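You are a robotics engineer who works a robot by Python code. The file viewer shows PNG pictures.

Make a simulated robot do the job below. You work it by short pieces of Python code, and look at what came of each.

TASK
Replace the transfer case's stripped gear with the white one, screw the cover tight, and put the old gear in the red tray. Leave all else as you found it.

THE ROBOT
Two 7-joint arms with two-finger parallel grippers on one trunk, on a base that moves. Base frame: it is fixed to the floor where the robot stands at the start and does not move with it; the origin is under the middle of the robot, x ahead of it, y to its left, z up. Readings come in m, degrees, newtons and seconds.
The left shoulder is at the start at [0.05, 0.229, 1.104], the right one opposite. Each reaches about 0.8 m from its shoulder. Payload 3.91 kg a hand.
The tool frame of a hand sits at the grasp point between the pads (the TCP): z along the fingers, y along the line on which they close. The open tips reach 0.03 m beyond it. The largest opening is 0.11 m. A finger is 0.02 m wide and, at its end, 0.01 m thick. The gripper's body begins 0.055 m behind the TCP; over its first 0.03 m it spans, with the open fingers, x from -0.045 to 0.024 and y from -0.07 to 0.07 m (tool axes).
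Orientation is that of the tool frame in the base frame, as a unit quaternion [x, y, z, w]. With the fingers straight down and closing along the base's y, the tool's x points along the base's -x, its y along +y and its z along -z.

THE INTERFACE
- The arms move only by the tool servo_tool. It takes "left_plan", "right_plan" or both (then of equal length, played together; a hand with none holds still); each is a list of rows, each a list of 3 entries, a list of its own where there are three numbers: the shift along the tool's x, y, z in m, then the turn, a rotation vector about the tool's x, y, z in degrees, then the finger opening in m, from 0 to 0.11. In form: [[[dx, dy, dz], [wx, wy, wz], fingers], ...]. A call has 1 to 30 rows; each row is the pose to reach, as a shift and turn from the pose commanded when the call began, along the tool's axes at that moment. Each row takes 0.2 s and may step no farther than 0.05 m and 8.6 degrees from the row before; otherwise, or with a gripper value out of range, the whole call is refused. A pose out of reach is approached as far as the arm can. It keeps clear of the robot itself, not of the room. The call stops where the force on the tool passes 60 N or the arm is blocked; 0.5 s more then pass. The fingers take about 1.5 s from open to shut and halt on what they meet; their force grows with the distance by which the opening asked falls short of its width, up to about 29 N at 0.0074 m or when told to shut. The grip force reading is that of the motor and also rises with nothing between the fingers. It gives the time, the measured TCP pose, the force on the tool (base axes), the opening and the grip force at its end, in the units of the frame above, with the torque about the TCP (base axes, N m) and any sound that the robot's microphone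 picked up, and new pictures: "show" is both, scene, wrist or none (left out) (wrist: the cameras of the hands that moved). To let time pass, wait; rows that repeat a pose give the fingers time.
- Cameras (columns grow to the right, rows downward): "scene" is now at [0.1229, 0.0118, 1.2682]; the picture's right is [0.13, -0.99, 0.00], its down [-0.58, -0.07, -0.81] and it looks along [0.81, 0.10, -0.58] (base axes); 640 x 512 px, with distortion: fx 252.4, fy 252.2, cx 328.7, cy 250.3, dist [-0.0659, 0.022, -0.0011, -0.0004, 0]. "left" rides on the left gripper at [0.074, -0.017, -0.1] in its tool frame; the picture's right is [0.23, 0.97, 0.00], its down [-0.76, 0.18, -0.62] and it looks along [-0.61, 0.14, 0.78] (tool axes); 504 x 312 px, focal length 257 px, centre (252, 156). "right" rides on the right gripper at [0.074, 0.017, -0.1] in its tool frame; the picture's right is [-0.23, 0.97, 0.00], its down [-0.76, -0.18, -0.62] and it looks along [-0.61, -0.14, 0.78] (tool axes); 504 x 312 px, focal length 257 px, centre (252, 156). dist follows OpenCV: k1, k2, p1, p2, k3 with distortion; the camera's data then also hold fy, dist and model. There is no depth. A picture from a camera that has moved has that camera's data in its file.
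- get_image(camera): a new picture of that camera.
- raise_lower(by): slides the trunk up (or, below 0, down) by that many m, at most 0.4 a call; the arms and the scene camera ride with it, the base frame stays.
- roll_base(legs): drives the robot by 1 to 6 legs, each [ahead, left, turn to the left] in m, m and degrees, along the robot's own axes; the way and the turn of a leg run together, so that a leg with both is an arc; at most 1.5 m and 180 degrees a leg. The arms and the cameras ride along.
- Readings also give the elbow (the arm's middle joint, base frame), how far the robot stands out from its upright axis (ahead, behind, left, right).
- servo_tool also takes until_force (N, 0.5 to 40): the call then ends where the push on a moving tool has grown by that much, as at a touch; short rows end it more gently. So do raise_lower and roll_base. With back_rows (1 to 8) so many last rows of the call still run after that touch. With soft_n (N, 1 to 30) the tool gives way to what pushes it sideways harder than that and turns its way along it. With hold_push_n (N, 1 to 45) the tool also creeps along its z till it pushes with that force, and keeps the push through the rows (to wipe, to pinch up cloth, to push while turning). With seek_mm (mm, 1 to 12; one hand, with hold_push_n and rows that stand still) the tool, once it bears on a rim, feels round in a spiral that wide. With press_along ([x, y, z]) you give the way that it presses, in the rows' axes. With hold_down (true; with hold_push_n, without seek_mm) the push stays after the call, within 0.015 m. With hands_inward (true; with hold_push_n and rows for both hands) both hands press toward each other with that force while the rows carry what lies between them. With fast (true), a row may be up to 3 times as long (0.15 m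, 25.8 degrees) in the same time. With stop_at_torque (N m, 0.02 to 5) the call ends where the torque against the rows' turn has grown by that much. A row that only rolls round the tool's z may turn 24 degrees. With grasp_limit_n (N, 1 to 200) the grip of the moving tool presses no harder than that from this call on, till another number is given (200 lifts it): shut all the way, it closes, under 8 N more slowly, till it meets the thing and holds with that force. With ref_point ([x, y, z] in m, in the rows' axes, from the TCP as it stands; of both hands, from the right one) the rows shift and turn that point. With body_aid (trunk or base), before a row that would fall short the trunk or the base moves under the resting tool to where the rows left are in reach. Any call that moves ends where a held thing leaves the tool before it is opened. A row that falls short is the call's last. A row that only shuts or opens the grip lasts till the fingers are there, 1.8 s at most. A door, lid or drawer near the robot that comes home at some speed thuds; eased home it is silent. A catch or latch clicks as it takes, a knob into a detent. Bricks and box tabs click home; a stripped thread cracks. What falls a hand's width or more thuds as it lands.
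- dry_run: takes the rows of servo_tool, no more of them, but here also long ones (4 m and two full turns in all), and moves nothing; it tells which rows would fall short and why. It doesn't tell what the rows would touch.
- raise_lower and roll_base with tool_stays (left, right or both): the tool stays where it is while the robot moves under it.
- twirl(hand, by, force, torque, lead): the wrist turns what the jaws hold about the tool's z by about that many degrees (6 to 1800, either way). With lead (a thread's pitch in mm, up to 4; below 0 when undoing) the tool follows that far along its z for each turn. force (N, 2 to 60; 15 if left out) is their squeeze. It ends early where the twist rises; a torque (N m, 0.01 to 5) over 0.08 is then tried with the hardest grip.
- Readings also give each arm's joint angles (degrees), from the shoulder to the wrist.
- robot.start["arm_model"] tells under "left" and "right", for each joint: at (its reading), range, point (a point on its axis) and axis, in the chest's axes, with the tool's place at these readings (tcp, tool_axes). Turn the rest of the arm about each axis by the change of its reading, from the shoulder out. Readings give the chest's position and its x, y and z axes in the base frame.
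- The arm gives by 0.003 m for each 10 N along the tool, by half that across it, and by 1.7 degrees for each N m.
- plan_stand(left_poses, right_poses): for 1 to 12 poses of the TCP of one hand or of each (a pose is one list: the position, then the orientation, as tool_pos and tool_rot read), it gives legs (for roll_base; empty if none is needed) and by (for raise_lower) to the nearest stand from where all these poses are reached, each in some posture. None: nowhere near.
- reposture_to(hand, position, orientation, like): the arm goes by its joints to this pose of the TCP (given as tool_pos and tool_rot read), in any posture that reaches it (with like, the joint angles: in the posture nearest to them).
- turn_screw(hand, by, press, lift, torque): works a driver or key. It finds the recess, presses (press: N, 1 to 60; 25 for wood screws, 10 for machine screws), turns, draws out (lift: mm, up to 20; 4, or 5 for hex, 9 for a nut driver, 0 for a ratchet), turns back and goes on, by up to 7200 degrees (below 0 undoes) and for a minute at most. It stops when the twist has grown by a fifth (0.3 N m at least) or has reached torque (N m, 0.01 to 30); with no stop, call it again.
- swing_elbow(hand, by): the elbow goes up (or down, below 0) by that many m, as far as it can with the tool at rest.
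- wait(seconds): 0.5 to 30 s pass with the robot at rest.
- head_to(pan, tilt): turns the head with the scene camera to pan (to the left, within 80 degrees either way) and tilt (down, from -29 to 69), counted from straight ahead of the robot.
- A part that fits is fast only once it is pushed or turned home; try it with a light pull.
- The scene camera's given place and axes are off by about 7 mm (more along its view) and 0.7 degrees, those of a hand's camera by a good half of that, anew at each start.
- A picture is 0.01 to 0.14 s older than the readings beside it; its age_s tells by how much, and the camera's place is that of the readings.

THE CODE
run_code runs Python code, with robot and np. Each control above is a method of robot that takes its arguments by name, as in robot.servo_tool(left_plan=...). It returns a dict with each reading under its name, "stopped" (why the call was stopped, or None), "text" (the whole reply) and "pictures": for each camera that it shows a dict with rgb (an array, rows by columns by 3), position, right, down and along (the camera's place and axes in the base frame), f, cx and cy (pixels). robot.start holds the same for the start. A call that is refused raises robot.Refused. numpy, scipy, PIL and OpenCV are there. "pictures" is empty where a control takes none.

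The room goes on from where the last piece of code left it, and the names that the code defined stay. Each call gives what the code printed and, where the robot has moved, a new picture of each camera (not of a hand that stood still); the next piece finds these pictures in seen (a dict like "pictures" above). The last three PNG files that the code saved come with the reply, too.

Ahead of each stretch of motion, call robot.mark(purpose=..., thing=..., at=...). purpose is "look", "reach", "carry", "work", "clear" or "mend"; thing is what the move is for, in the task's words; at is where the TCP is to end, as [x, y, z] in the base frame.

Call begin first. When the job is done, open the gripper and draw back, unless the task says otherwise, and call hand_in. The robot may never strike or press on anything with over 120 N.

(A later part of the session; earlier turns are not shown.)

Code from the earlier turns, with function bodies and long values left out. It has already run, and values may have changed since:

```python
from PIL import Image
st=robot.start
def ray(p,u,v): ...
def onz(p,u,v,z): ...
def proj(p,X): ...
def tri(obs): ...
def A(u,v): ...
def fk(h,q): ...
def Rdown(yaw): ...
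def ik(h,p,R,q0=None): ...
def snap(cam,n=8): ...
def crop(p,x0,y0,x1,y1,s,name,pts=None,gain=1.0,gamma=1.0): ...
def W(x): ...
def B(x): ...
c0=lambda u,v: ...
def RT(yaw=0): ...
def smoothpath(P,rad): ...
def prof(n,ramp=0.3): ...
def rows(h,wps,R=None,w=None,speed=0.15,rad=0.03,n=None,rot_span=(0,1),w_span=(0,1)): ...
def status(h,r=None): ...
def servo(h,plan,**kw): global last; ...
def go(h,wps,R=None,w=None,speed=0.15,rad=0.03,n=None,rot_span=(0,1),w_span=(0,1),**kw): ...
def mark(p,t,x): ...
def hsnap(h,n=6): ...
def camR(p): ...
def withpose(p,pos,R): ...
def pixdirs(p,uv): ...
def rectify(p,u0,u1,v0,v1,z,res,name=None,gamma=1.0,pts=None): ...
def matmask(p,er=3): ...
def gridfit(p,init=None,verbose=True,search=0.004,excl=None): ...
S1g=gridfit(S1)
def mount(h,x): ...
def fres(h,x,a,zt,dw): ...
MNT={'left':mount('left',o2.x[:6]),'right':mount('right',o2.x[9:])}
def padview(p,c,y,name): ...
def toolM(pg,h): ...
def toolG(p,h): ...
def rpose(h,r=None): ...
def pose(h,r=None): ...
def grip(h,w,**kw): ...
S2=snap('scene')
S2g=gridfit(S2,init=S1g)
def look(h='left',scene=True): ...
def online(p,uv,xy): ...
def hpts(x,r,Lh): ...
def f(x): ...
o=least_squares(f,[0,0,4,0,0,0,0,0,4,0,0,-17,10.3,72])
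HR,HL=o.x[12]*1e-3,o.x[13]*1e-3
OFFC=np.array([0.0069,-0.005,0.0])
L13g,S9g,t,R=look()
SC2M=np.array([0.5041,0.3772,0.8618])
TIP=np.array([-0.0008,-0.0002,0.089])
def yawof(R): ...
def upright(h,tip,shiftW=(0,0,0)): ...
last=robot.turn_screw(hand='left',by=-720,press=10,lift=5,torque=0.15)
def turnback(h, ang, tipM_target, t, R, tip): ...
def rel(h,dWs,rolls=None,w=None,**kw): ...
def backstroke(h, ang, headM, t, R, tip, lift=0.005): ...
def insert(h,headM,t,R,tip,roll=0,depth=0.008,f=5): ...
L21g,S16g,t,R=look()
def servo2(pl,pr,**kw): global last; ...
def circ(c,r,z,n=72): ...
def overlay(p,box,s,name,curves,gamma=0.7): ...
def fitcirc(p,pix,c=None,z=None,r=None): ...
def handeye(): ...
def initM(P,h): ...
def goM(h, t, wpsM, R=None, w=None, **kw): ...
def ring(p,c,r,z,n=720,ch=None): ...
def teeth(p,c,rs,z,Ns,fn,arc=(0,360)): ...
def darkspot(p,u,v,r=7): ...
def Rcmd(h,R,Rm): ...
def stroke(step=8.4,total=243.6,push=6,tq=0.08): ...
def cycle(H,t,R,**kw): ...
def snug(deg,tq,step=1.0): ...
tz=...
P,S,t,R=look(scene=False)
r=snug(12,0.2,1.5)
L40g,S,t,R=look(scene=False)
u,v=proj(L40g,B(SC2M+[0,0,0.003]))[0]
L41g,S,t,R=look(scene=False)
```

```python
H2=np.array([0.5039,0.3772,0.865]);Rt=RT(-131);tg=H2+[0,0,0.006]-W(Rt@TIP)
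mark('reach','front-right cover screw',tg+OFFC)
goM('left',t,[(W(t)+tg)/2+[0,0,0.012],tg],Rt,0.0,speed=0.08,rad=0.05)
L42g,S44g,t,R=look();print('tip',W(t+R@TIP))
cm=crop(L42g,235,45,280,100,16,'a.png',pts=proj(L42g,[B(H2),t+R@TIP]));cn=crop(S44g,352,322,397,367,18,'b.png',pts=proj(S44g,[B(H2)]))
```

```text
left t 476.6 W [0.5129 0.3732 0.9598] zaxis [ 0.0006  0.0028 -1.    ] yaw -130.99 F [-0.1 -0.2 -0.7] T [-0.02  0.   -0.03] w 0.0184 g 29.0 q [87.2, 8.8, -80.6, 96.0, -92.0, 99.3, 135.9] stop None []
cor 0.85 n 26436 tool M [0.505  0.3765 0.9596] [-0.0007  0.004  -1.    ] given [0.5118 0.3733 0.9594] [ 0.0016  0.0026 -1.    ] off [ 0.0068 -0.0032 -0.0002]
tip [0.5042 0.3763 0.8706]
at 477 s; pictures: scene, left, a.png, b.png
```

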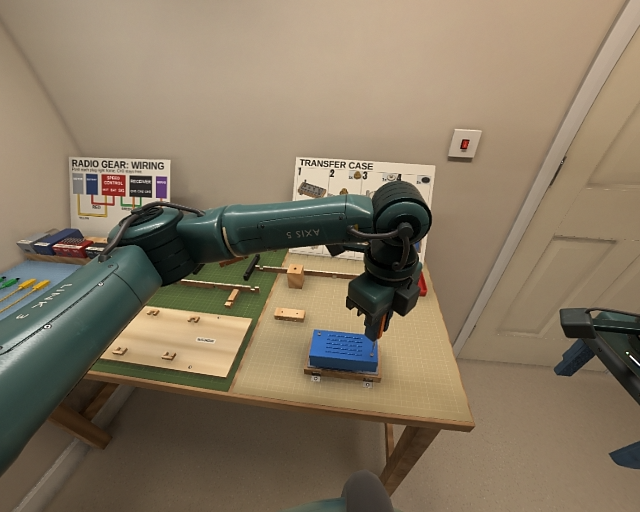

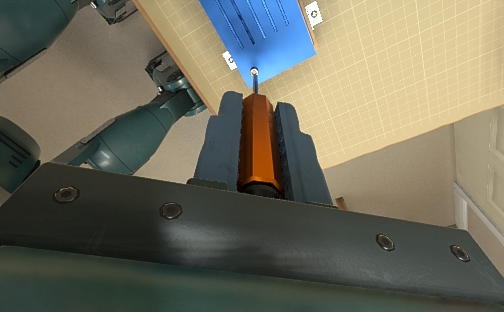

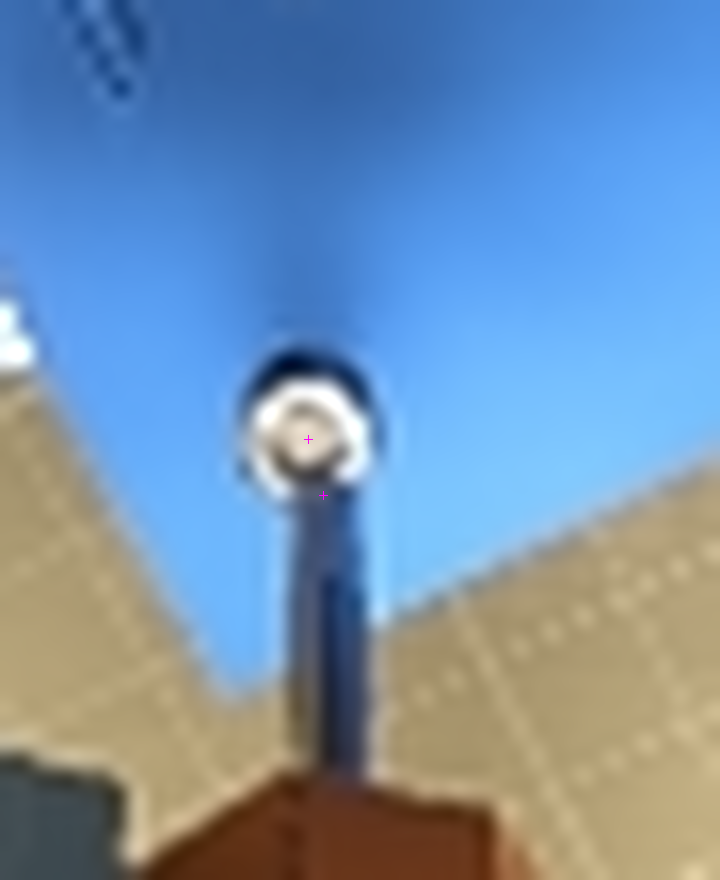

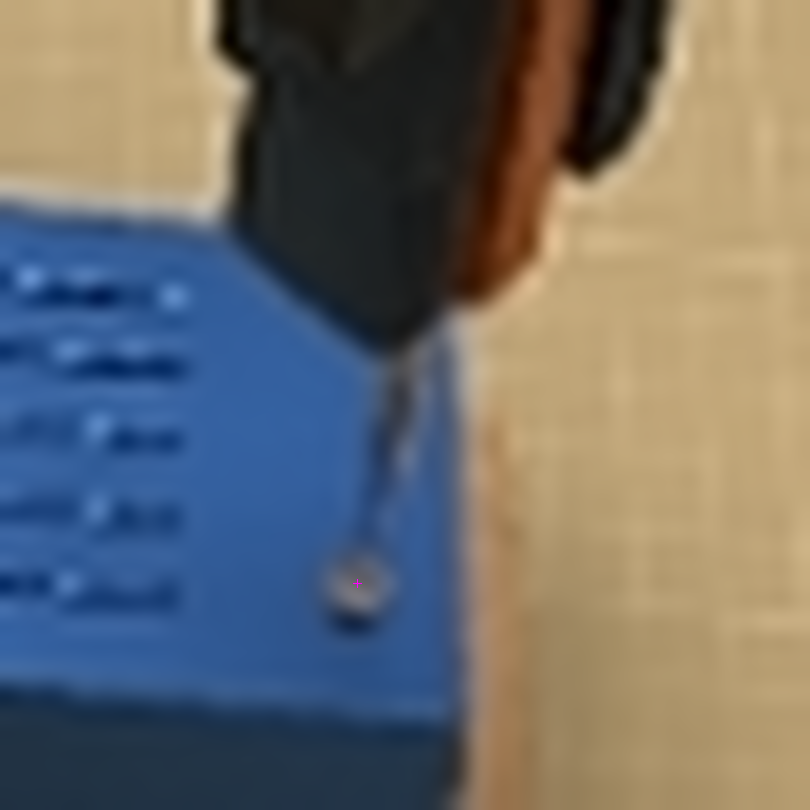

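```python
mark('work','front-right cover screw',H2+OFFC+[0,0,0.084])
insert('left',H2,t,R,TIP,depth=0.011)
P,S,t,R=look(scene=False);print('tip',W(t+R@TIP))
r=stroke();print(r['text'].split('head pan')[1])
P,S,t,R=look(scene=False);print('tip',W(t+R@TIP))
cm=crop(P,235,45,280,100,16,'a.png',pts=proj(P,[B(H2),t+R@TIP]))
```

```text
aim error [-0.0003  0.0009 -0.0056]
left t 478.3 W [0.5123 0.3743 0.9522] zaxis [ 0.0017  0.0011 -1.    ] yaw -131.10 F [-1.  -0.7  0.9] T [-0.01 -0.07 -0.02] w 0.0184 g 29.2 q [86.5, 9.1, -81.2, 96.5, -92.7, 98.6, 135.8] stop stopped in row 5 (left hand): the force on the tool changed by as much as was asked; the commanded pose now lies on the row's line, as far along as the tool got []
cor 0.85 n 26919 tool M [0.5044 0.3774 0.9521] [ 0.0009  0.0036 -1.    ] given [0.511  0.3748 0.9521] [ 0.0013  0.0013 -1.    ] off [ 0.0066 -0.0027 -0.    ]
tip [0.5038 0.3773 0.8631]
left t 484.7 W [0.5102 0.3718 0.951 ] zaxis [-0.0081  0.0038 -1.    ] yaw -14.70 F [-1.7 -0.6  4.6] T [-0.05  0.11 -0.02] w 0.0184 g 29.1 q [88.7, 9.1, -83.7, 96.1, -90.3, 96.4, -107.8] stop None []
, tilt: [7.2, 35.6]
cor 0.76 n 40637 tool M [0.5038 0.3776 0.9514] [-0.0085  0.0011 -1.    ] given [0.5104 0.3722 0.9511] [-0.0074  0.0027 -1.    ] off [ 0.0067 -0.0055 -0.0003]
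tip [0.5037 0.3773 0.8624]
at 485 s; pictures: scene, left, a.png
```

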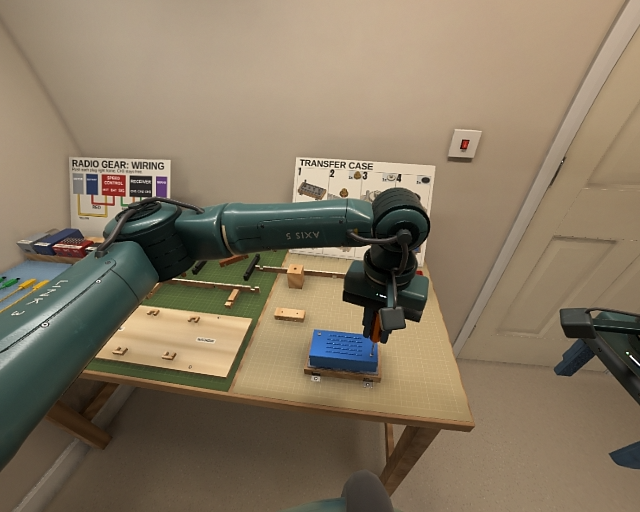

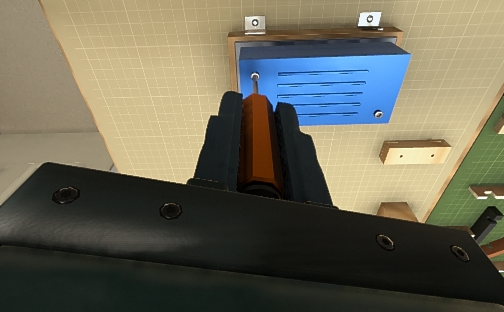

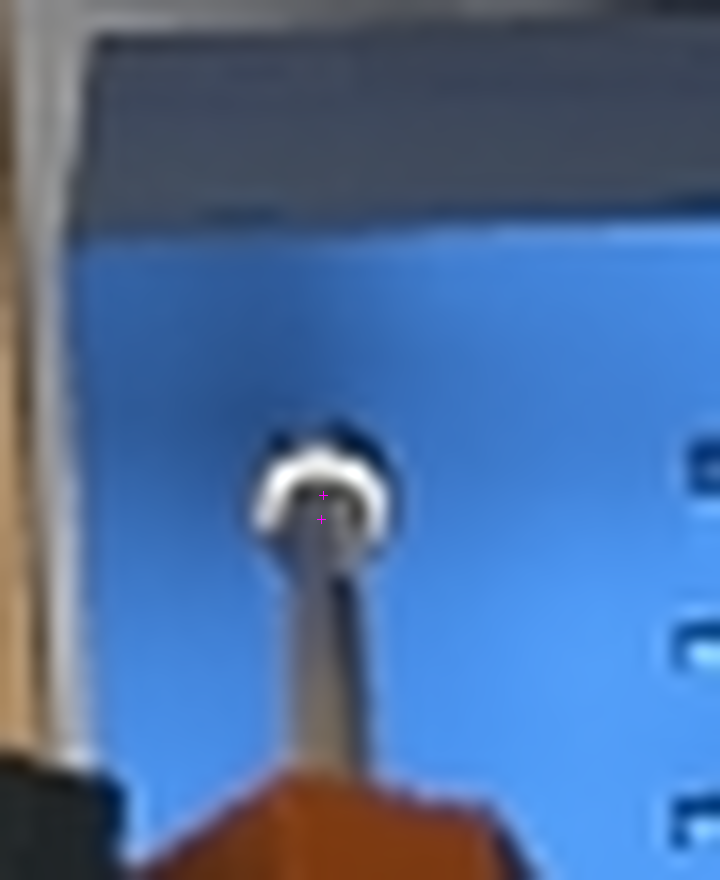

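```python
H2=np.array([0.5038,0.3773,0.864])
for k in range(5):
    P,t,R,s=cycle(H2,t,R)
    if s: break
cm=crop(P,235,45,280,100,16,'a.png',pts=proj(P,[B(H2),t+R@TIP]));crop(P,230,45,290,200,7,'c.png',gamma=0.6,pts=proj(MNT['left'],hpts(o.x[:6],HR,HL)[0]))
```

```text
left t 488.0 W [0.5128 0.3736 0.957 ] zaxis [ 0.0056  0.006  -1.    ] yaw -131.21 F [0.1 0.3 0. ] T [0.01 0.03 0.  ] w 0.0184 g 28.9 q [89.7, 9.3, -83.7, 96.4, -89.9, 96.4, 135.8] stop None []
cor 0.85 n 26440 tool M [0.5045 0.3774 0.9571] [ 0.0023  0.0048 -1.    ] given [0.5113 0.3735 0.9568] [ 0.0052  0.0045 -1.    ] off [ 0.0067 -0.0039 -0.0003]
aim error [-0.0003 -0.     -0.0041]
left t 489.5 W [0.5119 0.3742 0.9513] zaxis [ 0.0055 -0.0012 -1.    ] yaw -131.21 F [ 0.3 -1.1  0.2] T [ 0.   -0.01 -0.02] w 0.0184 g 29.1 q [89.2, 9.4, -84.2, 96.7, -90.5, 95.8, 136.0] stop stopped in row 5 (left hand): the force on the tool changed by as much as was asked; the commanded pose now lies on the row's line, as far along as the tool got []
cor 0.85 n 26955 tool M [0.5041 0.3775 0.9516] [ 0.0054  0.0035 -1.    ] given [0.5109 0.374  0.9507] [ 0.0058 -0.0004 -1.    ] off [ 0.0069 -0.0035 -0.0009]
in by 0.00024291259239339613
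left t 495.7 W [0.5099 0.3732 0.9513] zaxis [ 0.012   0.0003 -0.9999] yaw -14.47 F [-1.6  0.4  7.7] T [ 0.13  0.04 -0.02] w 0.0184 g 28.5 q [89.8, 9.4, -85.0, 97.3, -90.2, 95.0, -106.7] stop None []
cor 0.76 n 40127 tool M [0.5021 0.3779 0.951 ] [ 0.0096 -0.0018 -1.    ] given [0.5092 0.3728 0.9512] [ 0.012   0.0011 -0.9999] off [ 0.0071 -0.0051  0.0002]
tip [0.5037 0.3774 0.862 ] 

left t 498.9 W [0.5123 0.3732 0.9573] zaxis [-0.0061 -0.0016 -1.    ] yaw -130.96 F [ 0.5 -0.2 -0.2] T [0.   0.03 0.01] w 0.0184 g 29.2 q [91.0, 9.6, -85.2, 96.2, -88.3, 94.8, 135.7] stop None []
cor 0.85 n 26453 tool M [0.5046 0.3777 0.9564] [-0.0056  0.0016 -1.    ] given [0.5116 0.374  0.9572] [-0.005  -0.0009 -1.    ] off [ 0.0069 -0.0037  0.0008]
aim error [ 0.0003 -0.0001 -0.0034]
left t 500.6 W [0.5125 0.3727 0.9527] zaxis [-0.0061 -0.0016 -1.    ] yaw -130.96 F [ 0.4 -0.7  1.2] T [ 0.   -0.07  0.02] w 0.0184 g 28.5 q [90.5, 9.6, -85.6, 96.3, -88.9, 94.3, 135.7] stop stopped in row 5 (left hand): the force on the tool changed by as much as was asked; the commanded pose now lies on the row's line, as far along as the tool got []
cor 0.85 n 26888 tool M [0.5049 0.3777 0.9511] [-0.0041  0.0005 -1.    ] given [0.5116 0.3735 0.9513] [-0.0031 -0.0023 -1.    ] off [ 0.0067 -0.0042  0.0002]
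in by 0.0001857634544221165
left t 506.8 W [0.5106 0.3726 0.9508] zaxis [-0.0061  0.0059 -1.    ] yaw -14.70 F [1.1 2.1 6.6] T [ 0.15 -0.05 -0.01] w 0.0179 g 29.3 q [89.8, 9.1, -85.0, 96.1, -89.3, 95.2, -107.8] stop None []
cor 0.77 n 41064 tool M [0.5037 0.3774 0.9504] [-0.0079  0.0032 -1.    ] given [0.5105 0.3733 0.9499] [-0.0062  0.0051 -1.    ] off [ 0.0068 -0.0041 -0.0005]
tip [0.5037 0.3773 0.8614] 

left t 510.0 W [0.511  0.3726 0.9552] zaxis [-0.0018 -0.0083 -1.    ] yaw -130.96 F [-0.3  0.5 -0.7] T [-0.    0.04 -0.04] w 0.0179 g 29.6 q [91.6, 9.9, -86.1, 96.7, -87.9, 93.6, 135.9] stop None []
cor 0.85 n 26304 tool M [0.5036 0.3776 0.9553] [-0.0031 -0.005  -1.    ] given [0.5103 0.3735 0.9554] [-0.0018 -0.0079 -1.    ] off [ 0.0067 -0.0041  0.0001]
aim error [ 0.0012  0.0006 -0.0023]
left t 511.7 W [0.5135 0.3735 0.95  ] zaxis [-0.0018 -0.0083 -1.    ] yaw -131.21 F [-0.6 -0.9  0. ] T [-0.03 -0.01  0.02] w 0.0179 g 29.2 q [91.2, 10.0, -86.5, 96.7, -88.4, 93.2, 135.5] stop stopped in row 5 (left hand): the force on the tool changed by as much as was asked; the commanded pose now lies on the row's line, as far along as the tool got []
cor 0.85 n 26761 tool M [0.5048 0.3782 0.9507] [-0.0025 -0.005  -1.    ] given [0.5129 0.374  0.9506] [-0.0009 -0.0082 -1.    ] off [ 0.0081 -0.0042 -0.0001]
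in by 0.0002488645060559902
left t 517.9 W [0.5099 0.3723 0.9507] zaxis [ 0.0042 -0.0079 -1.    ] yaw -14.59 F [1.  0.7 4.4] T [0.07 0.05 0.01] w 0.0179 g 28.9 q [90.1, 9.9, -85.4, 97.3, -89.5, 94.1, -107.1] stop None []
cor 0.76 n 40490 tool M [0.5028 0.3786 0.95  ] [ 0.0023 -0.0093 -1.    ] given [0.5098 0.373  0.9506] [ 0.0055 -0.0077 -1.    ] off [ 0.007  -0.0056  0.0006]
tip [0.5037 0.3773 0.861 ] 

left t 521.0 W [0.512  0.3736 0.9556] zaxis [-0.0033  0.005  -1.    ] yaw -130.96 F [-0.  -0.3 -0.9] T [-0.01 -0.02  0.01] w 0.0179 g 28.8 q [92.2, 9.4, -86.8, 96.1, -87.3, 93.6, 135.8] stop None []
cor 0.85 n 26770 tool M [0.5041 0.3775 0.9553] [-0.0046  0.0074 -1.    ] given [0.5113 0.3738 0.9554] [-0.0027  0.0056 -1.    ] off [ 0.0072 -0.0037  0.0001]
aim error [ 0.0008 -0.0004 -0.0023]
left t 522.7 W [0.5131 0.3732 0.9504] zaxis [-0.0016  0.0061 -1.    ] yaw -131.21 F [ 0.3  0.6 -0.1] T [-0.04 -0.03  0.03] w 0.0179 g 29.2 q [91.8, 9.3, -87.2, 96.0, -87.8, 93.2, 135.5] stop stopped in row 5 (left hand): the force on the tool changed by as much as was asked; the commanded pose now lies on the row's line, as far along as the tool got []
cor 0.85 n 27022 tool M [0.5049 0.377  0.9502] [-0.0036  0.0083 -1.    ] given [0.5121 0.3736 0.9505] [-0.0018  0.0055 -1.    ] off [ 0.0072 -0.0034  0.0003]
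in by 0.0001529277644251037
left t 529.0 W [0.5104 0.3723 0.9495] zaxis [-0.0062  0.0079 -0.9999] yaw -14.59 F [0.9 1.7 6.6] T [ 0.17 -0.01  0.  ] w 0.0179 g 28.4 q [90.2, 9.1, -85.7, 96.1, -89.0, 94.7, -107.6] stop None []
cor 0.77 n 40899 tool M [0.5036 0.3773 0.9495] [-0.0067  0.0047 -1.    ] given [0.51   0.3726 0.9494] [-0.0058  0.0068 -1.    ] off [ 0.0064 -0.0047 -0.0001]
tip [0.5037 0.3773 0.8605] 

left t 532.2 W [0.5116 0.3741 0.9562] zaxis [-0.0024 -0.0111 -0.9999] yaw -131.10 F [-0.6 -0.1 -0.9] T [-0.02 -0.06  0.03] w 0.0179 g 28.7 q [92.6, 10.0, -87.3, 96.8, -87.0, 92.3, 135.8] stop None []
cor 0.85 n 26604 tool M [0.5036 0.3779 0.9548] [-0.003  -0.0069 -1.    ] given [0.5111 0.3745 0.9549] [-0.0008 -0.0101 -0.9999] off [ 0.0075 -0.0034  0.0001]
aim error [ 0.0011  0.0005 -0.0018]
left t 533.8 W [0.5118 0.3741 0.9494] zaxis [ 0.0044 -0.0067 -1.    ] yaw -131.10 F [-0.7  0.4  0.2] T [0.03 0.01 0.02] w 0.0179 g 29.0 q [92.3, 10.0, -87.8, 96.9, -87.8, 91.9, 135.8] stop stopped in row 5 (left hand): the force on the tool changed by as much as was asked; the commanded pose now lies on the row's line, as far along as the tool got []
cor 0.85 n 26727 tool M [0.5043 0.378  0.9497] [ 0.0035 -0.0038 -1.    ] given [0.5109 0.3738 0.9491] [ 0.0045 -0.0073 -1.    ] off [ 0.0066 -0.0042 -0.0006]
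in by 0.00021690101236171433
left t 540.1 W [0.5097 0.3721 0.9497] zaxis [ 0.  0. -1.] yaw -14.59 F [-0.6  1.3  3.9] T [ 0.12  0.1  -0.02] w 0.0179 g 28.9 q [90.6, 9.5, -86.2, 96.7, -89.0, 93.9, -107.3] stop None []
cor 0.76 n 40713 tool M [0.503  0.3777 0.9491] [-0.0004 -0.0001 -1.    ] given [0.5103 0.3729 0.9495] [ 0.0003  0.0006 -1.    ] off [ 0.0073 -0.0048  0.0004]
tip [0.5037 0.3773 0.8601]
at 540 s; pictures: scene, a.png, c.png
```

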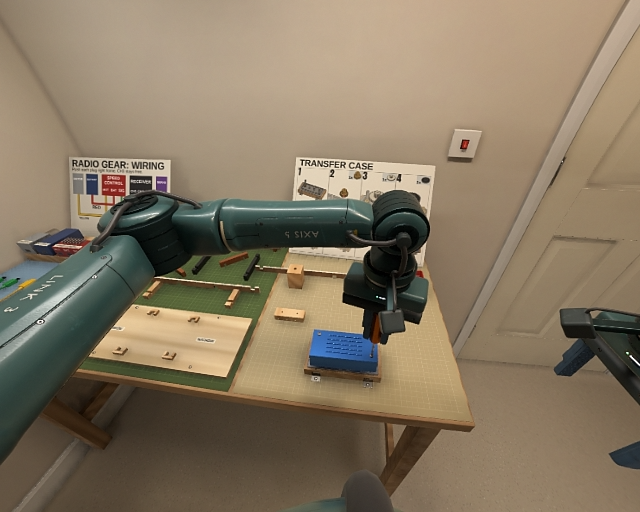

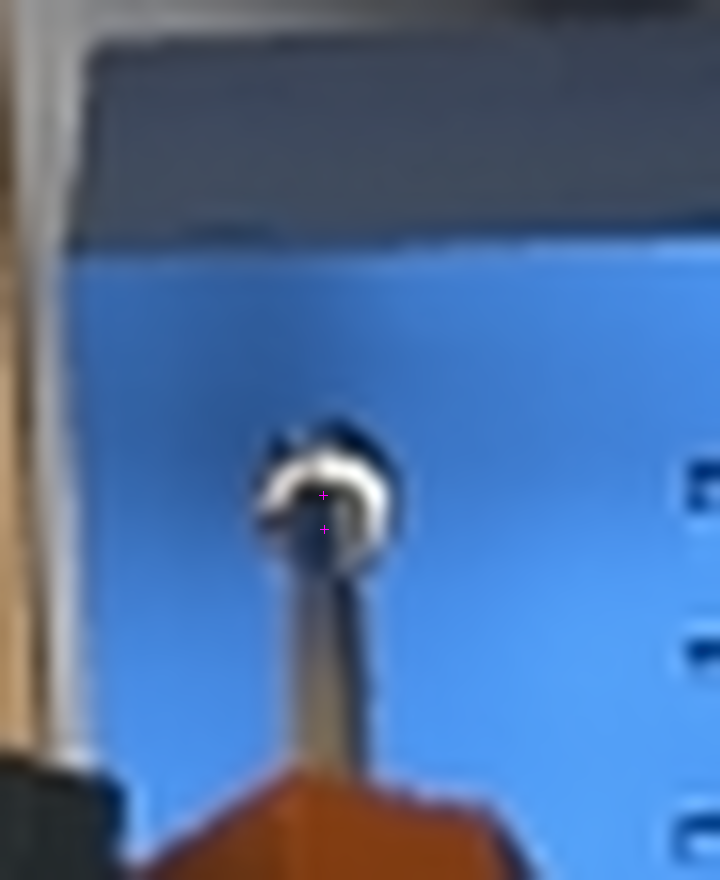

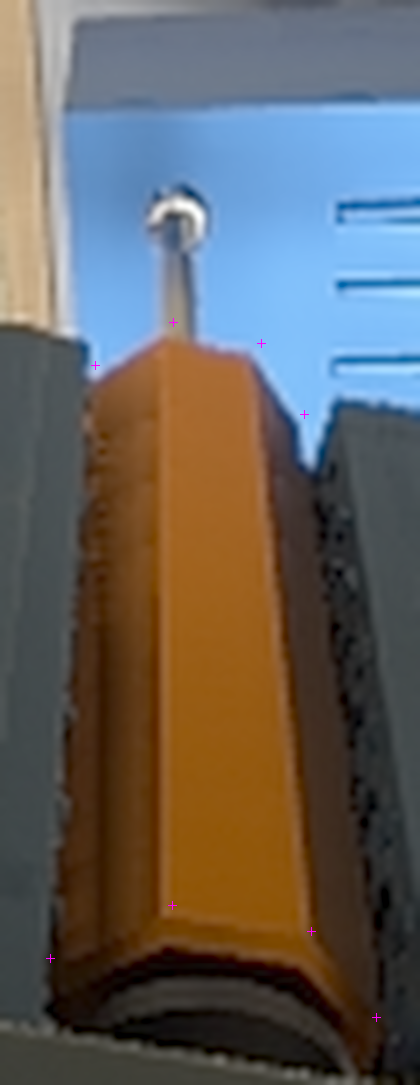

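```python
z0=W(t)[2]
backstroke('left',-123.6,H2+[0,0.0003,0],t,R,TIP,lift=0.007)
P,S,t,R=look(scene=False)
insert('left',H2,t,R,TIP,depth=W(t)[2]-z0+0.0035)
P,S,t,R=look(scene=False);print('in by',W(t)[2]-z0)
if W(t)[2]-z0<0.0007:
    r=snug(90,0.38,3.0);print(r['text'].split('head pan')[1])
    P,S,t,R=look(scene=False);print('tip',W(t+R@TIP))
crop(P,230,45,290,200,7,'c.png',gamma=0.6,pts=proj(MNT['left'],hpts(o.x[:6],HR,HL)[0]))
```

```text
left t 542.3 W [0.5128 0.3712 0.9535] zaxis [ 0.0027 -0.0036 -1.    ] yaw 108.72 F [-0.1  0.5 -0.5] T [ 0.02 -0.02  0.  ] w 0.0179 g 29.5 q [91.7, 9.3, -86.6, 96.1, -88.0, 93.4, 15.7] stop None []
cor 0.79 n 29196 tool M [0.5036 0.3768 0.9531] [ 0.0051 -0.0053 -1.    ] given [0.5118 0.3717 0.9528] [ 0.0018 -0.0029 -1.    ] off [ 0.0082 -0.005  -0.0003]
aim error [-0.0002  0.0002 -0.0001]
left t 544.0 W [0.5118 0.3713 0.9499] zaxis [ 0.0053 -0.0027 -1.    ] yaw 108.72 F [ 0.1 -0.4 -0.4] T [-0.02 -0.02  0.01] w 0.0179 g 28.8 q [91.3, 9.3, -86.9, 96.3, -88.4, 93.0, 15.9] stop stopped in row 5 (left hand): the force on the tool changed by as much as was asked; the commanded pose now lies on the row's line, as far along as the tool got []
cor 0.79 n 29529 tool M [0.503  0.3768 0.9491] [ 0.0064 -0.005  -1.    ] given [0.5121 0.3718 0.9494] [ 0.0028 -0.0024 -1.    ] off [ 0.0091 -0.005   0.0003]
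in by 6.735041411476406e-05
left t 553.1 W [0.5106 0.3727 0.9494] zaxis [-0.0024 -0.0097 -0.9999] yaw 28.47 F [ 0.7  0.1 -0.6] T [-0.02  0.03  0.14] w 0.0179 g 28.8 q [90.7, 9.8, -86.2, 96.8, -88.6, 93.3, -64.5] stop stopped in row 28 (left hand): the torque grew by the amount asked; the commanded pose is now the measured one []
, tilt: [7.2, 35.6]
stopped in row 28 (left hand): the torque grew by the amount asked; the commanded pose is now the measured one
cor 0.79 n 38858 tool M [0.5035 0.3782 0.9492] [-0.0056 -0.0126 -0.9999] given [0.5103 0.3726 0.9496] [-0.0023 -0.0093 -1.    ] off [ 0.0068 -0.0056  0.0004]
tip [0.5038 0.3773 0.8602]
at 553 s; pictures: scene, left, c.png
```

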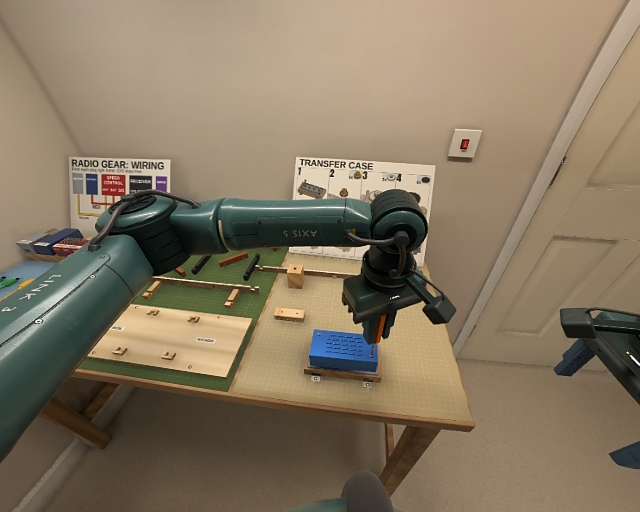

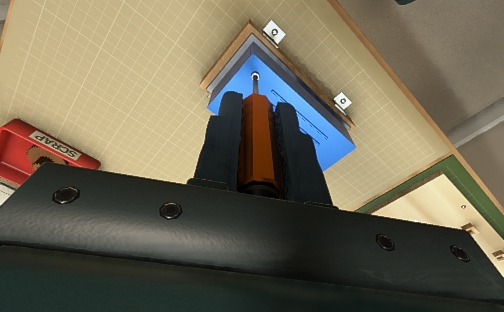

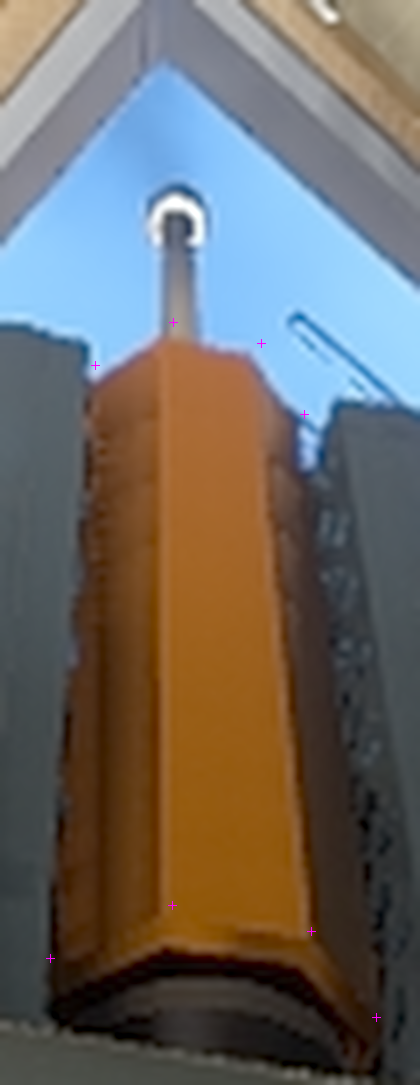

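```python
r=snug(12,0.38,1.5);print(r['text'].split('head pan')[1])
P,S,t,R=look(scene=False);print('tip',W(t+R@TIP))
crop(P,230,45,290,200,7,'c.png',gamma=0.6,pts=proj(MNT['left'],hpts(o.x[:6],HR,HL)[0]))
rectify(L13g,0.71,0.77,0.545,0.605,0.854,0.0001,'a.png',pts=[(0.738,0.5738)]);rectify(L21g,0.71,0.77,0.545,0.605,0.854,0.0001,'b.png',pts=[(0.738,0.5738)])
```

```text
left t 555.8 W [0.5106 0.3728 0.9494] zaxis [-0.0015 -0.0088 -1.    ] yaw 17.22 F [ 2.4  0.8 10.8] T [0.08 0.18 0.42] w 0.0179 g 28.7 q [90.6, 9.7, -86.2, 96.7, -88.8, 93.4, -75.7] stop None []
, tilt: [7.2, 35.6]
cor 0.80 n 38653 tool M [0.5036 0.3782 0.949 ] [-0.0045 -0.0101 -0.9999] given [0.5102 0.3732 0.9492] [-0.003  -0.0077 -1.    ] off [ 0.0067 -0.005   0.0002]
tip [0.504  0.3773 0.86  ]
at 556 s; pictures: scene, left, c.png, a.png, b.png
```

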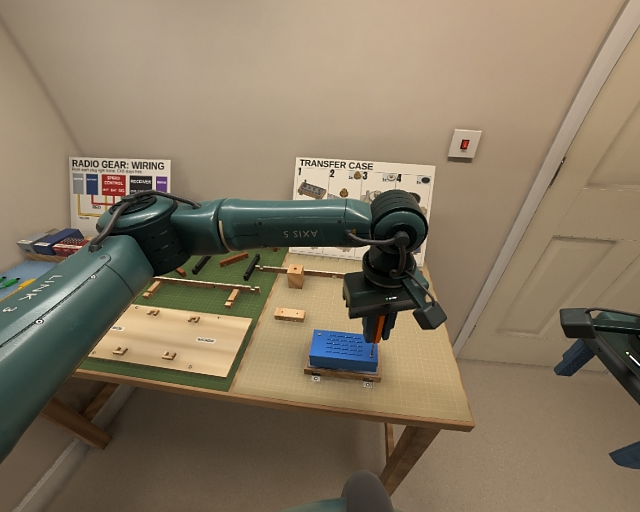

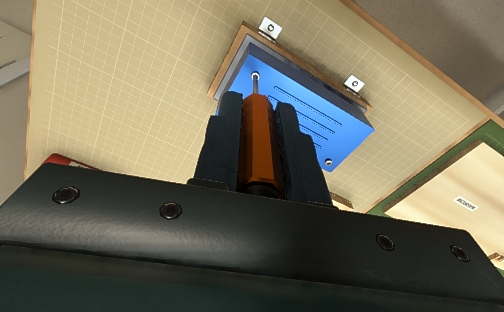

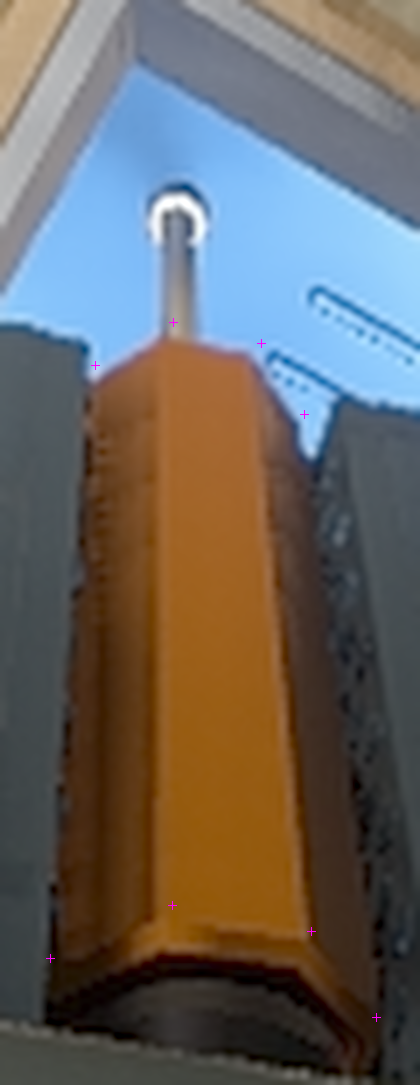

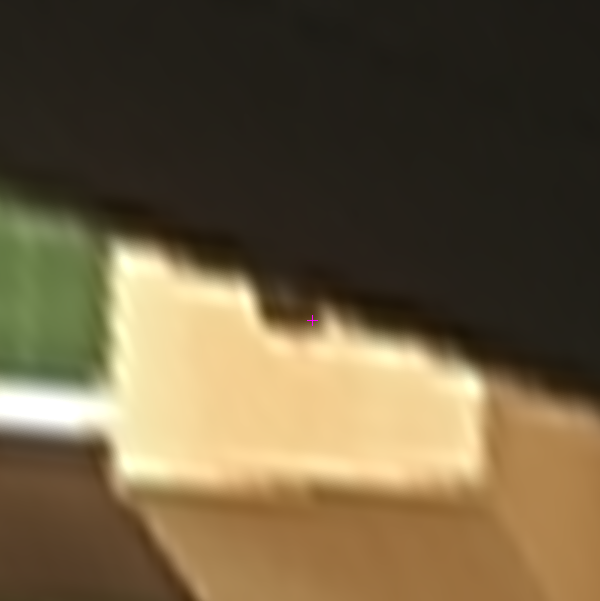

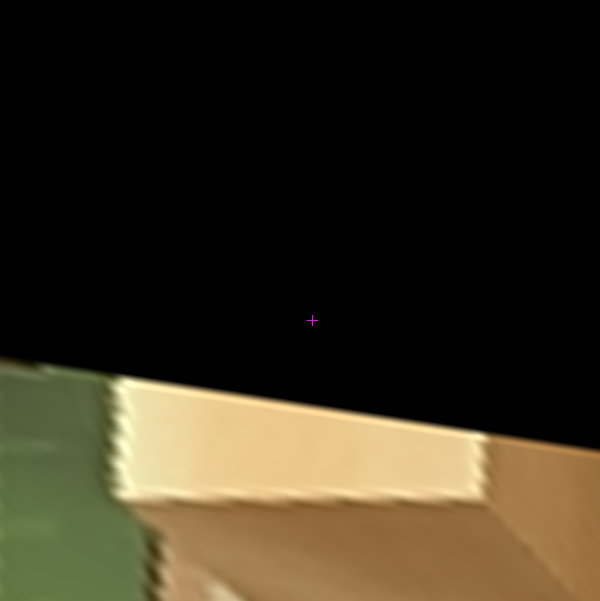

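```python
mark('clear','front-right cover screw',W(pose('left')[0])+[0,0,0.012])
rel('left',[(0.0003,0,0.001),(0.0003,0,0.002),(0.0003,0,0.004),(0.0003,0,0.008),(0.0003,0,0.013)],[-4,-6,-6,-6,-6])
HB=np.array([0.7385,0.5745,0.854]);Rt=RT(45);tg=HB+OFFC+[0,0,0.02]-W(Rt@TIP);p=W(pose('left')[0])
if not last['stopped'] and p[2]>0.956:
    mark('carry','screwdriver',tg-[0,0,0.07])
    go('left',[p+[0.01,0.01,0.025],tg+[-0.01,-0.01,0.018],tg],Rt,0.0,speed=0.13,rad=0.025)
L43g,S45g,t,R=look();print('tip',W(t+R@TIP))
cm=crop(L43g,220,30,295,105,11,'a.png',pts=proj(L43g,[B(HB),t+R@TIP]));cn=crop(S45g,275,245,315,295,16,'b.png',pts=proj(S45g,[B(HB)]))
rectify(L43g,0.71,0.77,0.545,0.605,0.854,0.0001,'c.png',pts=[HB,W(t+R@TIP)])
```

```text
left t 557.2 W [0.5113 0.3725 0.9567] zaxis [-0.003  -0.0096 -0.9999] yaw 22.15 F [-0.1  0.1 -0.3] T [ 0.01  0.02 -0.01] w 0.0179 g 29.1 q [91.4, 9.7, -85.5, 96.6, -87.9, 94.1, -70.9] stop None []
left t 560.2 W [0.7442 0.5703 0.9644] zaxis [ 0.0048 -0.0041 -1.    ] yaw 44.87 F [-0.5 -1.1 -0.6] T [-0.02  0.04  0.  ] w 0.0179 g 28.7 q [92.6, 14.3, -86.2, 43.0, -91.5, 94.6, -106.2] stop None []
cor 0.67 n 14729 tool M [0.7363 0.5752 0.9636] [ 0.0038 -0.0063 -1.    ] given [0.7437 0.5705 0.9639] [ 0.0034 -0.0041 -1.    ] off [ 0.0073 -0.0047  0.0003]
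tip [0.7374 0.5751 0.8746]
at 560 s; pictures: scene, left, a.png, b.png, c.png
```

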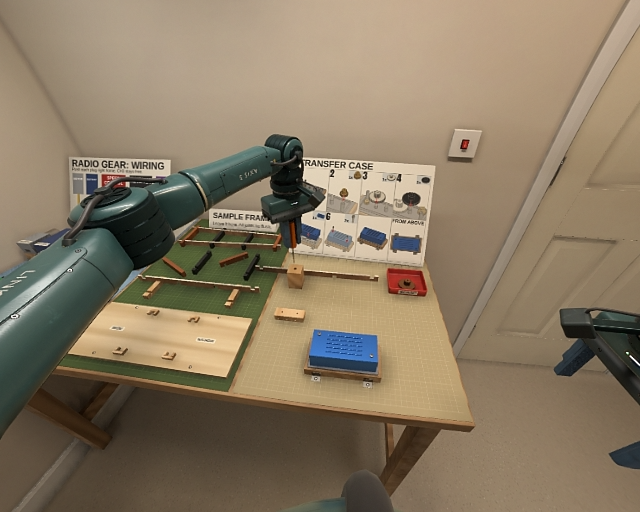

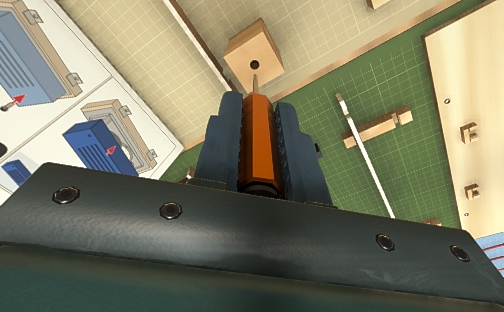

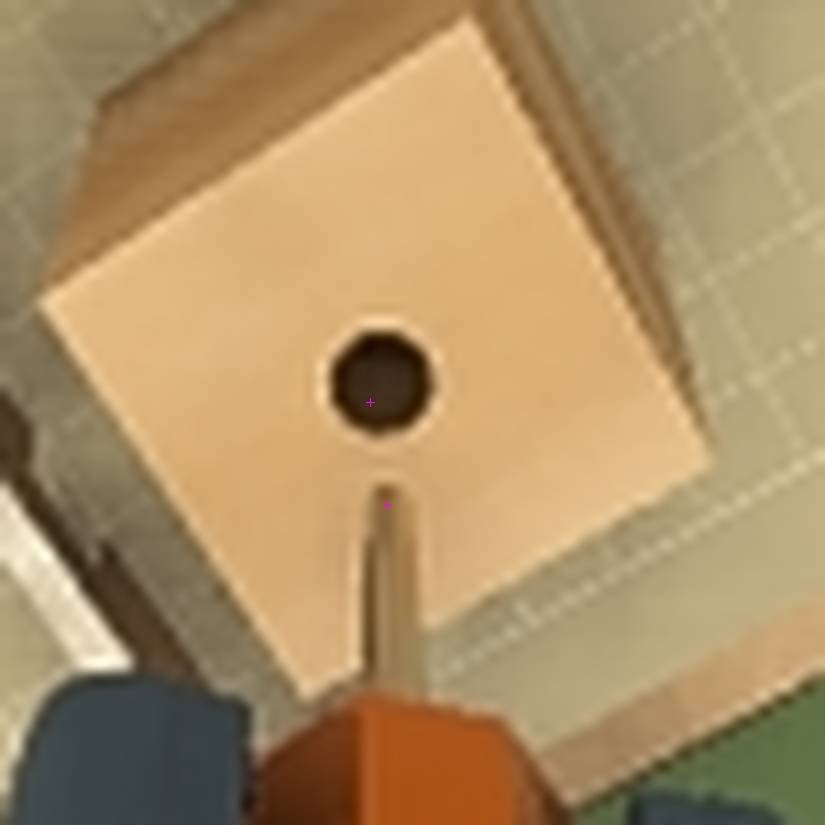

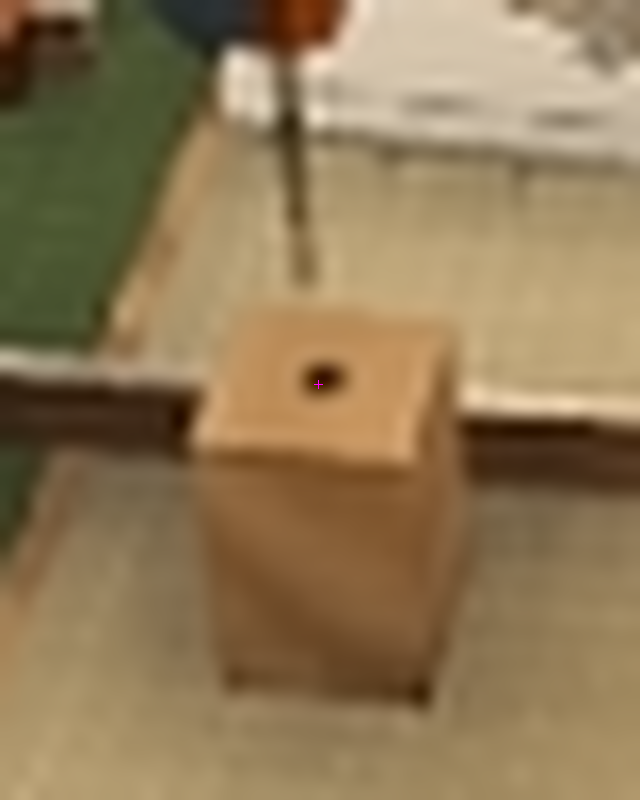

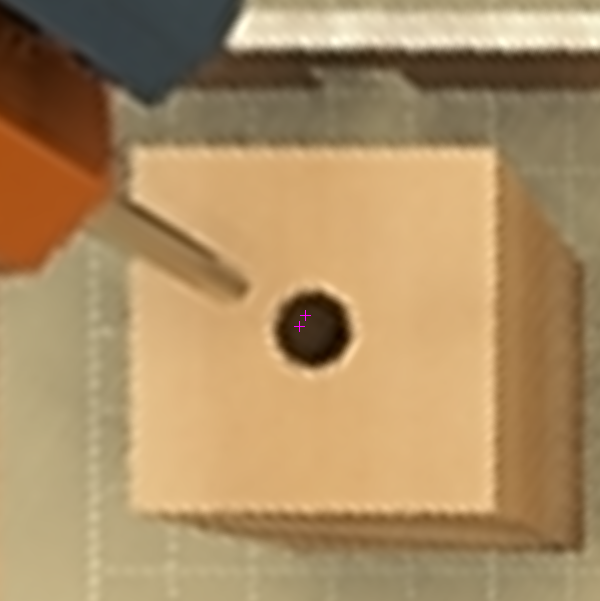

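```python
zs=list(np.arange(0.005,0.0651,0.005))+[0.068,0.070,0.072,0.074,0.076]
rel('left',[(-0.0004,-0.0014,-z) for z in zs],until_force=3)
L44g,S46g,t,R=look();print('tip',W(t+R@TIP))
crop(L44g,190,20,330,200,5,'a.png')
```

```text
left t 564.3 W [0.7428 0.5692 0.8926] zaxis [ 0.0048 -0.0041 -1.    ] yaw 44.87 F [0.2 0.3 0.8] T [0.01 0.   0.  ] w 0.0179 g 28.8 q [86.1, 14.5, -87.8, 43.7, -93.4, 87.8, -105.8] stop stopped in row 18 (left hand): the force on the tool changed by as much as was asked; the commanded pose now lies on the row's line, as far along as the tool got []
cor 0.74 n 29295 tool M [0.7362 0.574  0.8925] [ 0.0009 -0.0108 -0.9999] given [0.7434 0.5691 0.8923] [ 0.0036 -0.005  -1.    ] off [ 0.0072 -0.0048 -0.0001]
tip [0.737  0.5734 0.8035]
at 564 s; pictures: scene, left, a.png
```

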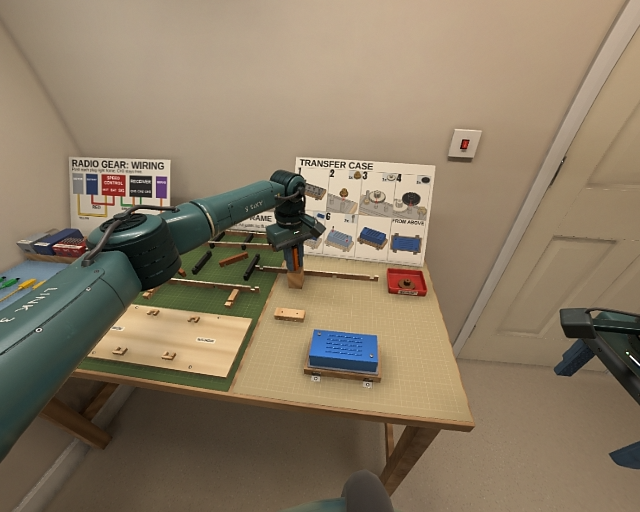

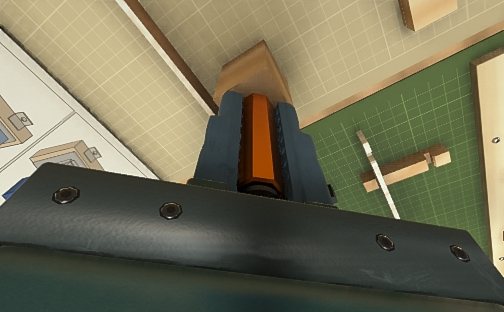

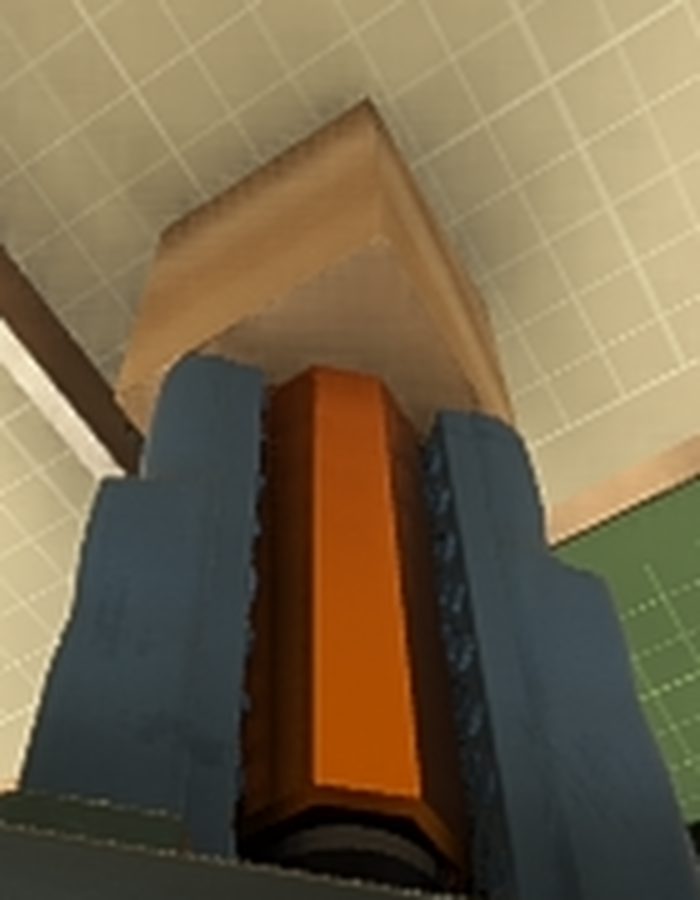

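```python
END=np.array([0.52,0.70,0.99])
mark('clear','screwdriver',END)
grip('left',0.045)
p=W(pose('left')[0])
go('left',[p+[0,0,0.105],END],RT(0),0.09,speed=0.13,rad=0.02,rot_span=(0.3,1),w_span=(0.1,0.8))
S47=snap('scene');S47g=gridfit(S47,init=withpose(S47,S47['position']+S2g['position']-S2['position'],camR(S2g)@camR(S2).T@camR(S47)),search=0.002)
a=rectify(S1g,0.42,0.90,0.18,0.68,0.8,0.0007);b=rectify(S47g,0.42,0.90,0.18,0.68,0.8,0.0007)
Image.fromarray(np.clip(np.hstack([a,b]),0,255).astype(np.uint8)).save('a.png')
a=rectify(S1g,0.44,0.57,0.34,0.52,0.858,0.00025);b=rectify(S47g,0.44,0.57,0.34,0.52,0.858,0.00025)
Image.fromarray(np.clip(np.hstack([a,b]),0,255).astype(np.uint8)).save('b.png')
```

```text
left t 565.0 W [0.7427 0.5693 0.8926] zaxis [ 0.0048 -0.0041 -1.    ] yaw 45.12 F [-0.3  0.6 -0.6] T [ 0.02 -0.04  0.  ] w 0.0452 g 0.1 q [86.1, 14.5, -87.8, 43.7, -93.4, 87.8, -105.8] stop None []
left t 568.2 W [0.5202 0.6983 0.992 ] zaxis [-0.0045  0.0034 -1.    ] yaw -0.04 F [-0.3 -0.4 -0.5] T [0.01 0.03 0.02] w 0.0894 g 0.1 q [92.2, 64.5, -79.7, 114.1, -84.0, 101.1, -129.8] stop None []
grid n 14651 cor 0.48 x [ 0.14 -0.06  0.89 -0.02  0.02 -0.04] dpos vs given mm [-3.07  4.72  3.22] drot [-0.37 -0.17 -0.5 ]
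at 568 s; pictures: scene, left, a.png, b.png
```

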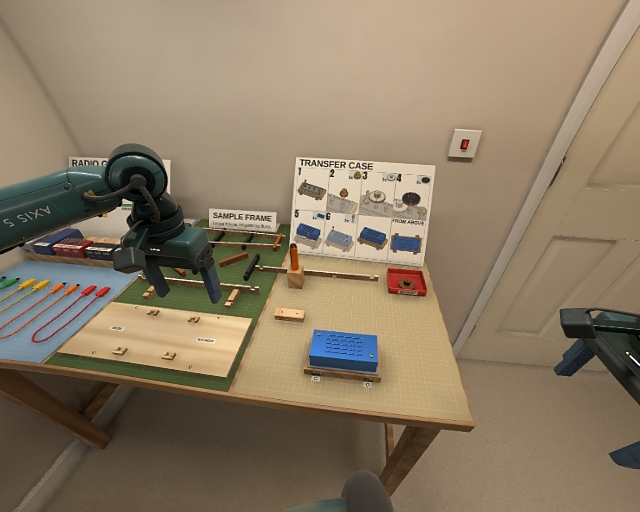

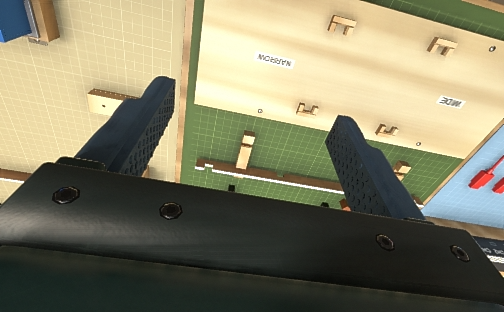

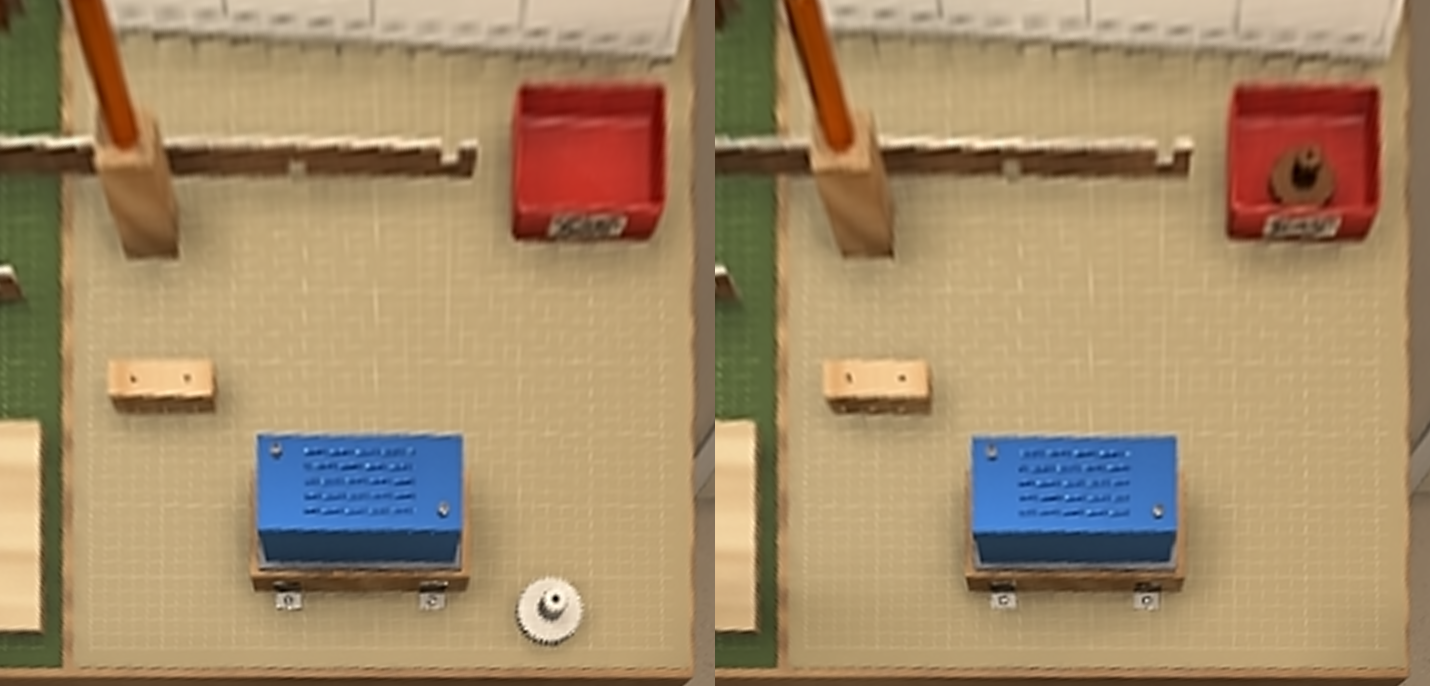

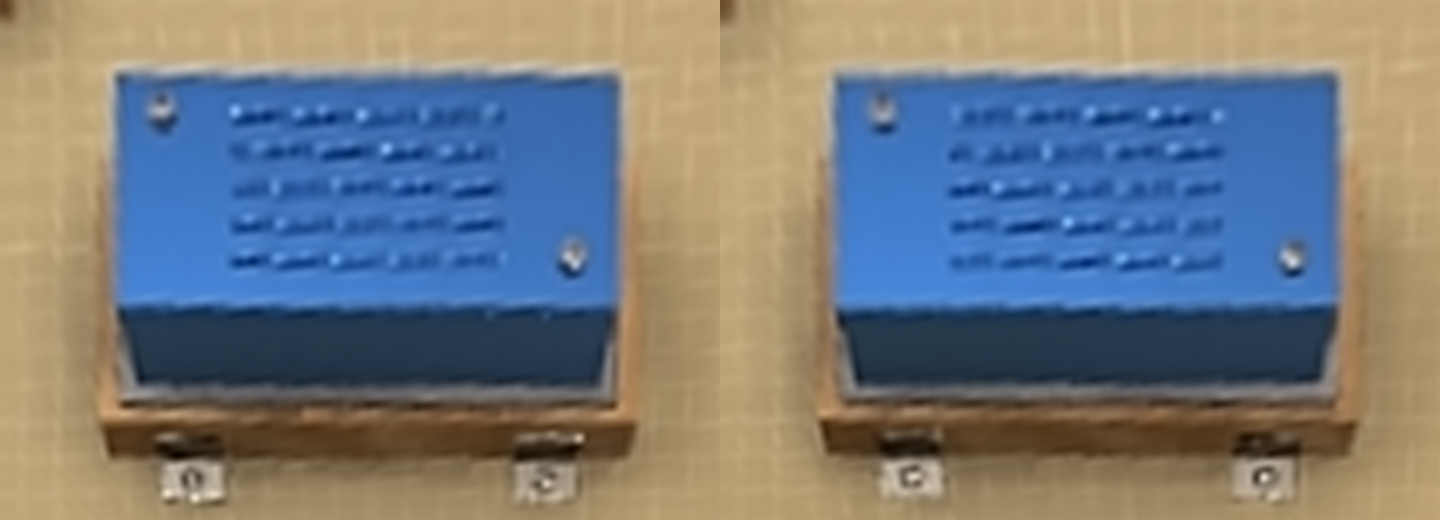

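Request:
hand_in()

```text
Handed in.
```

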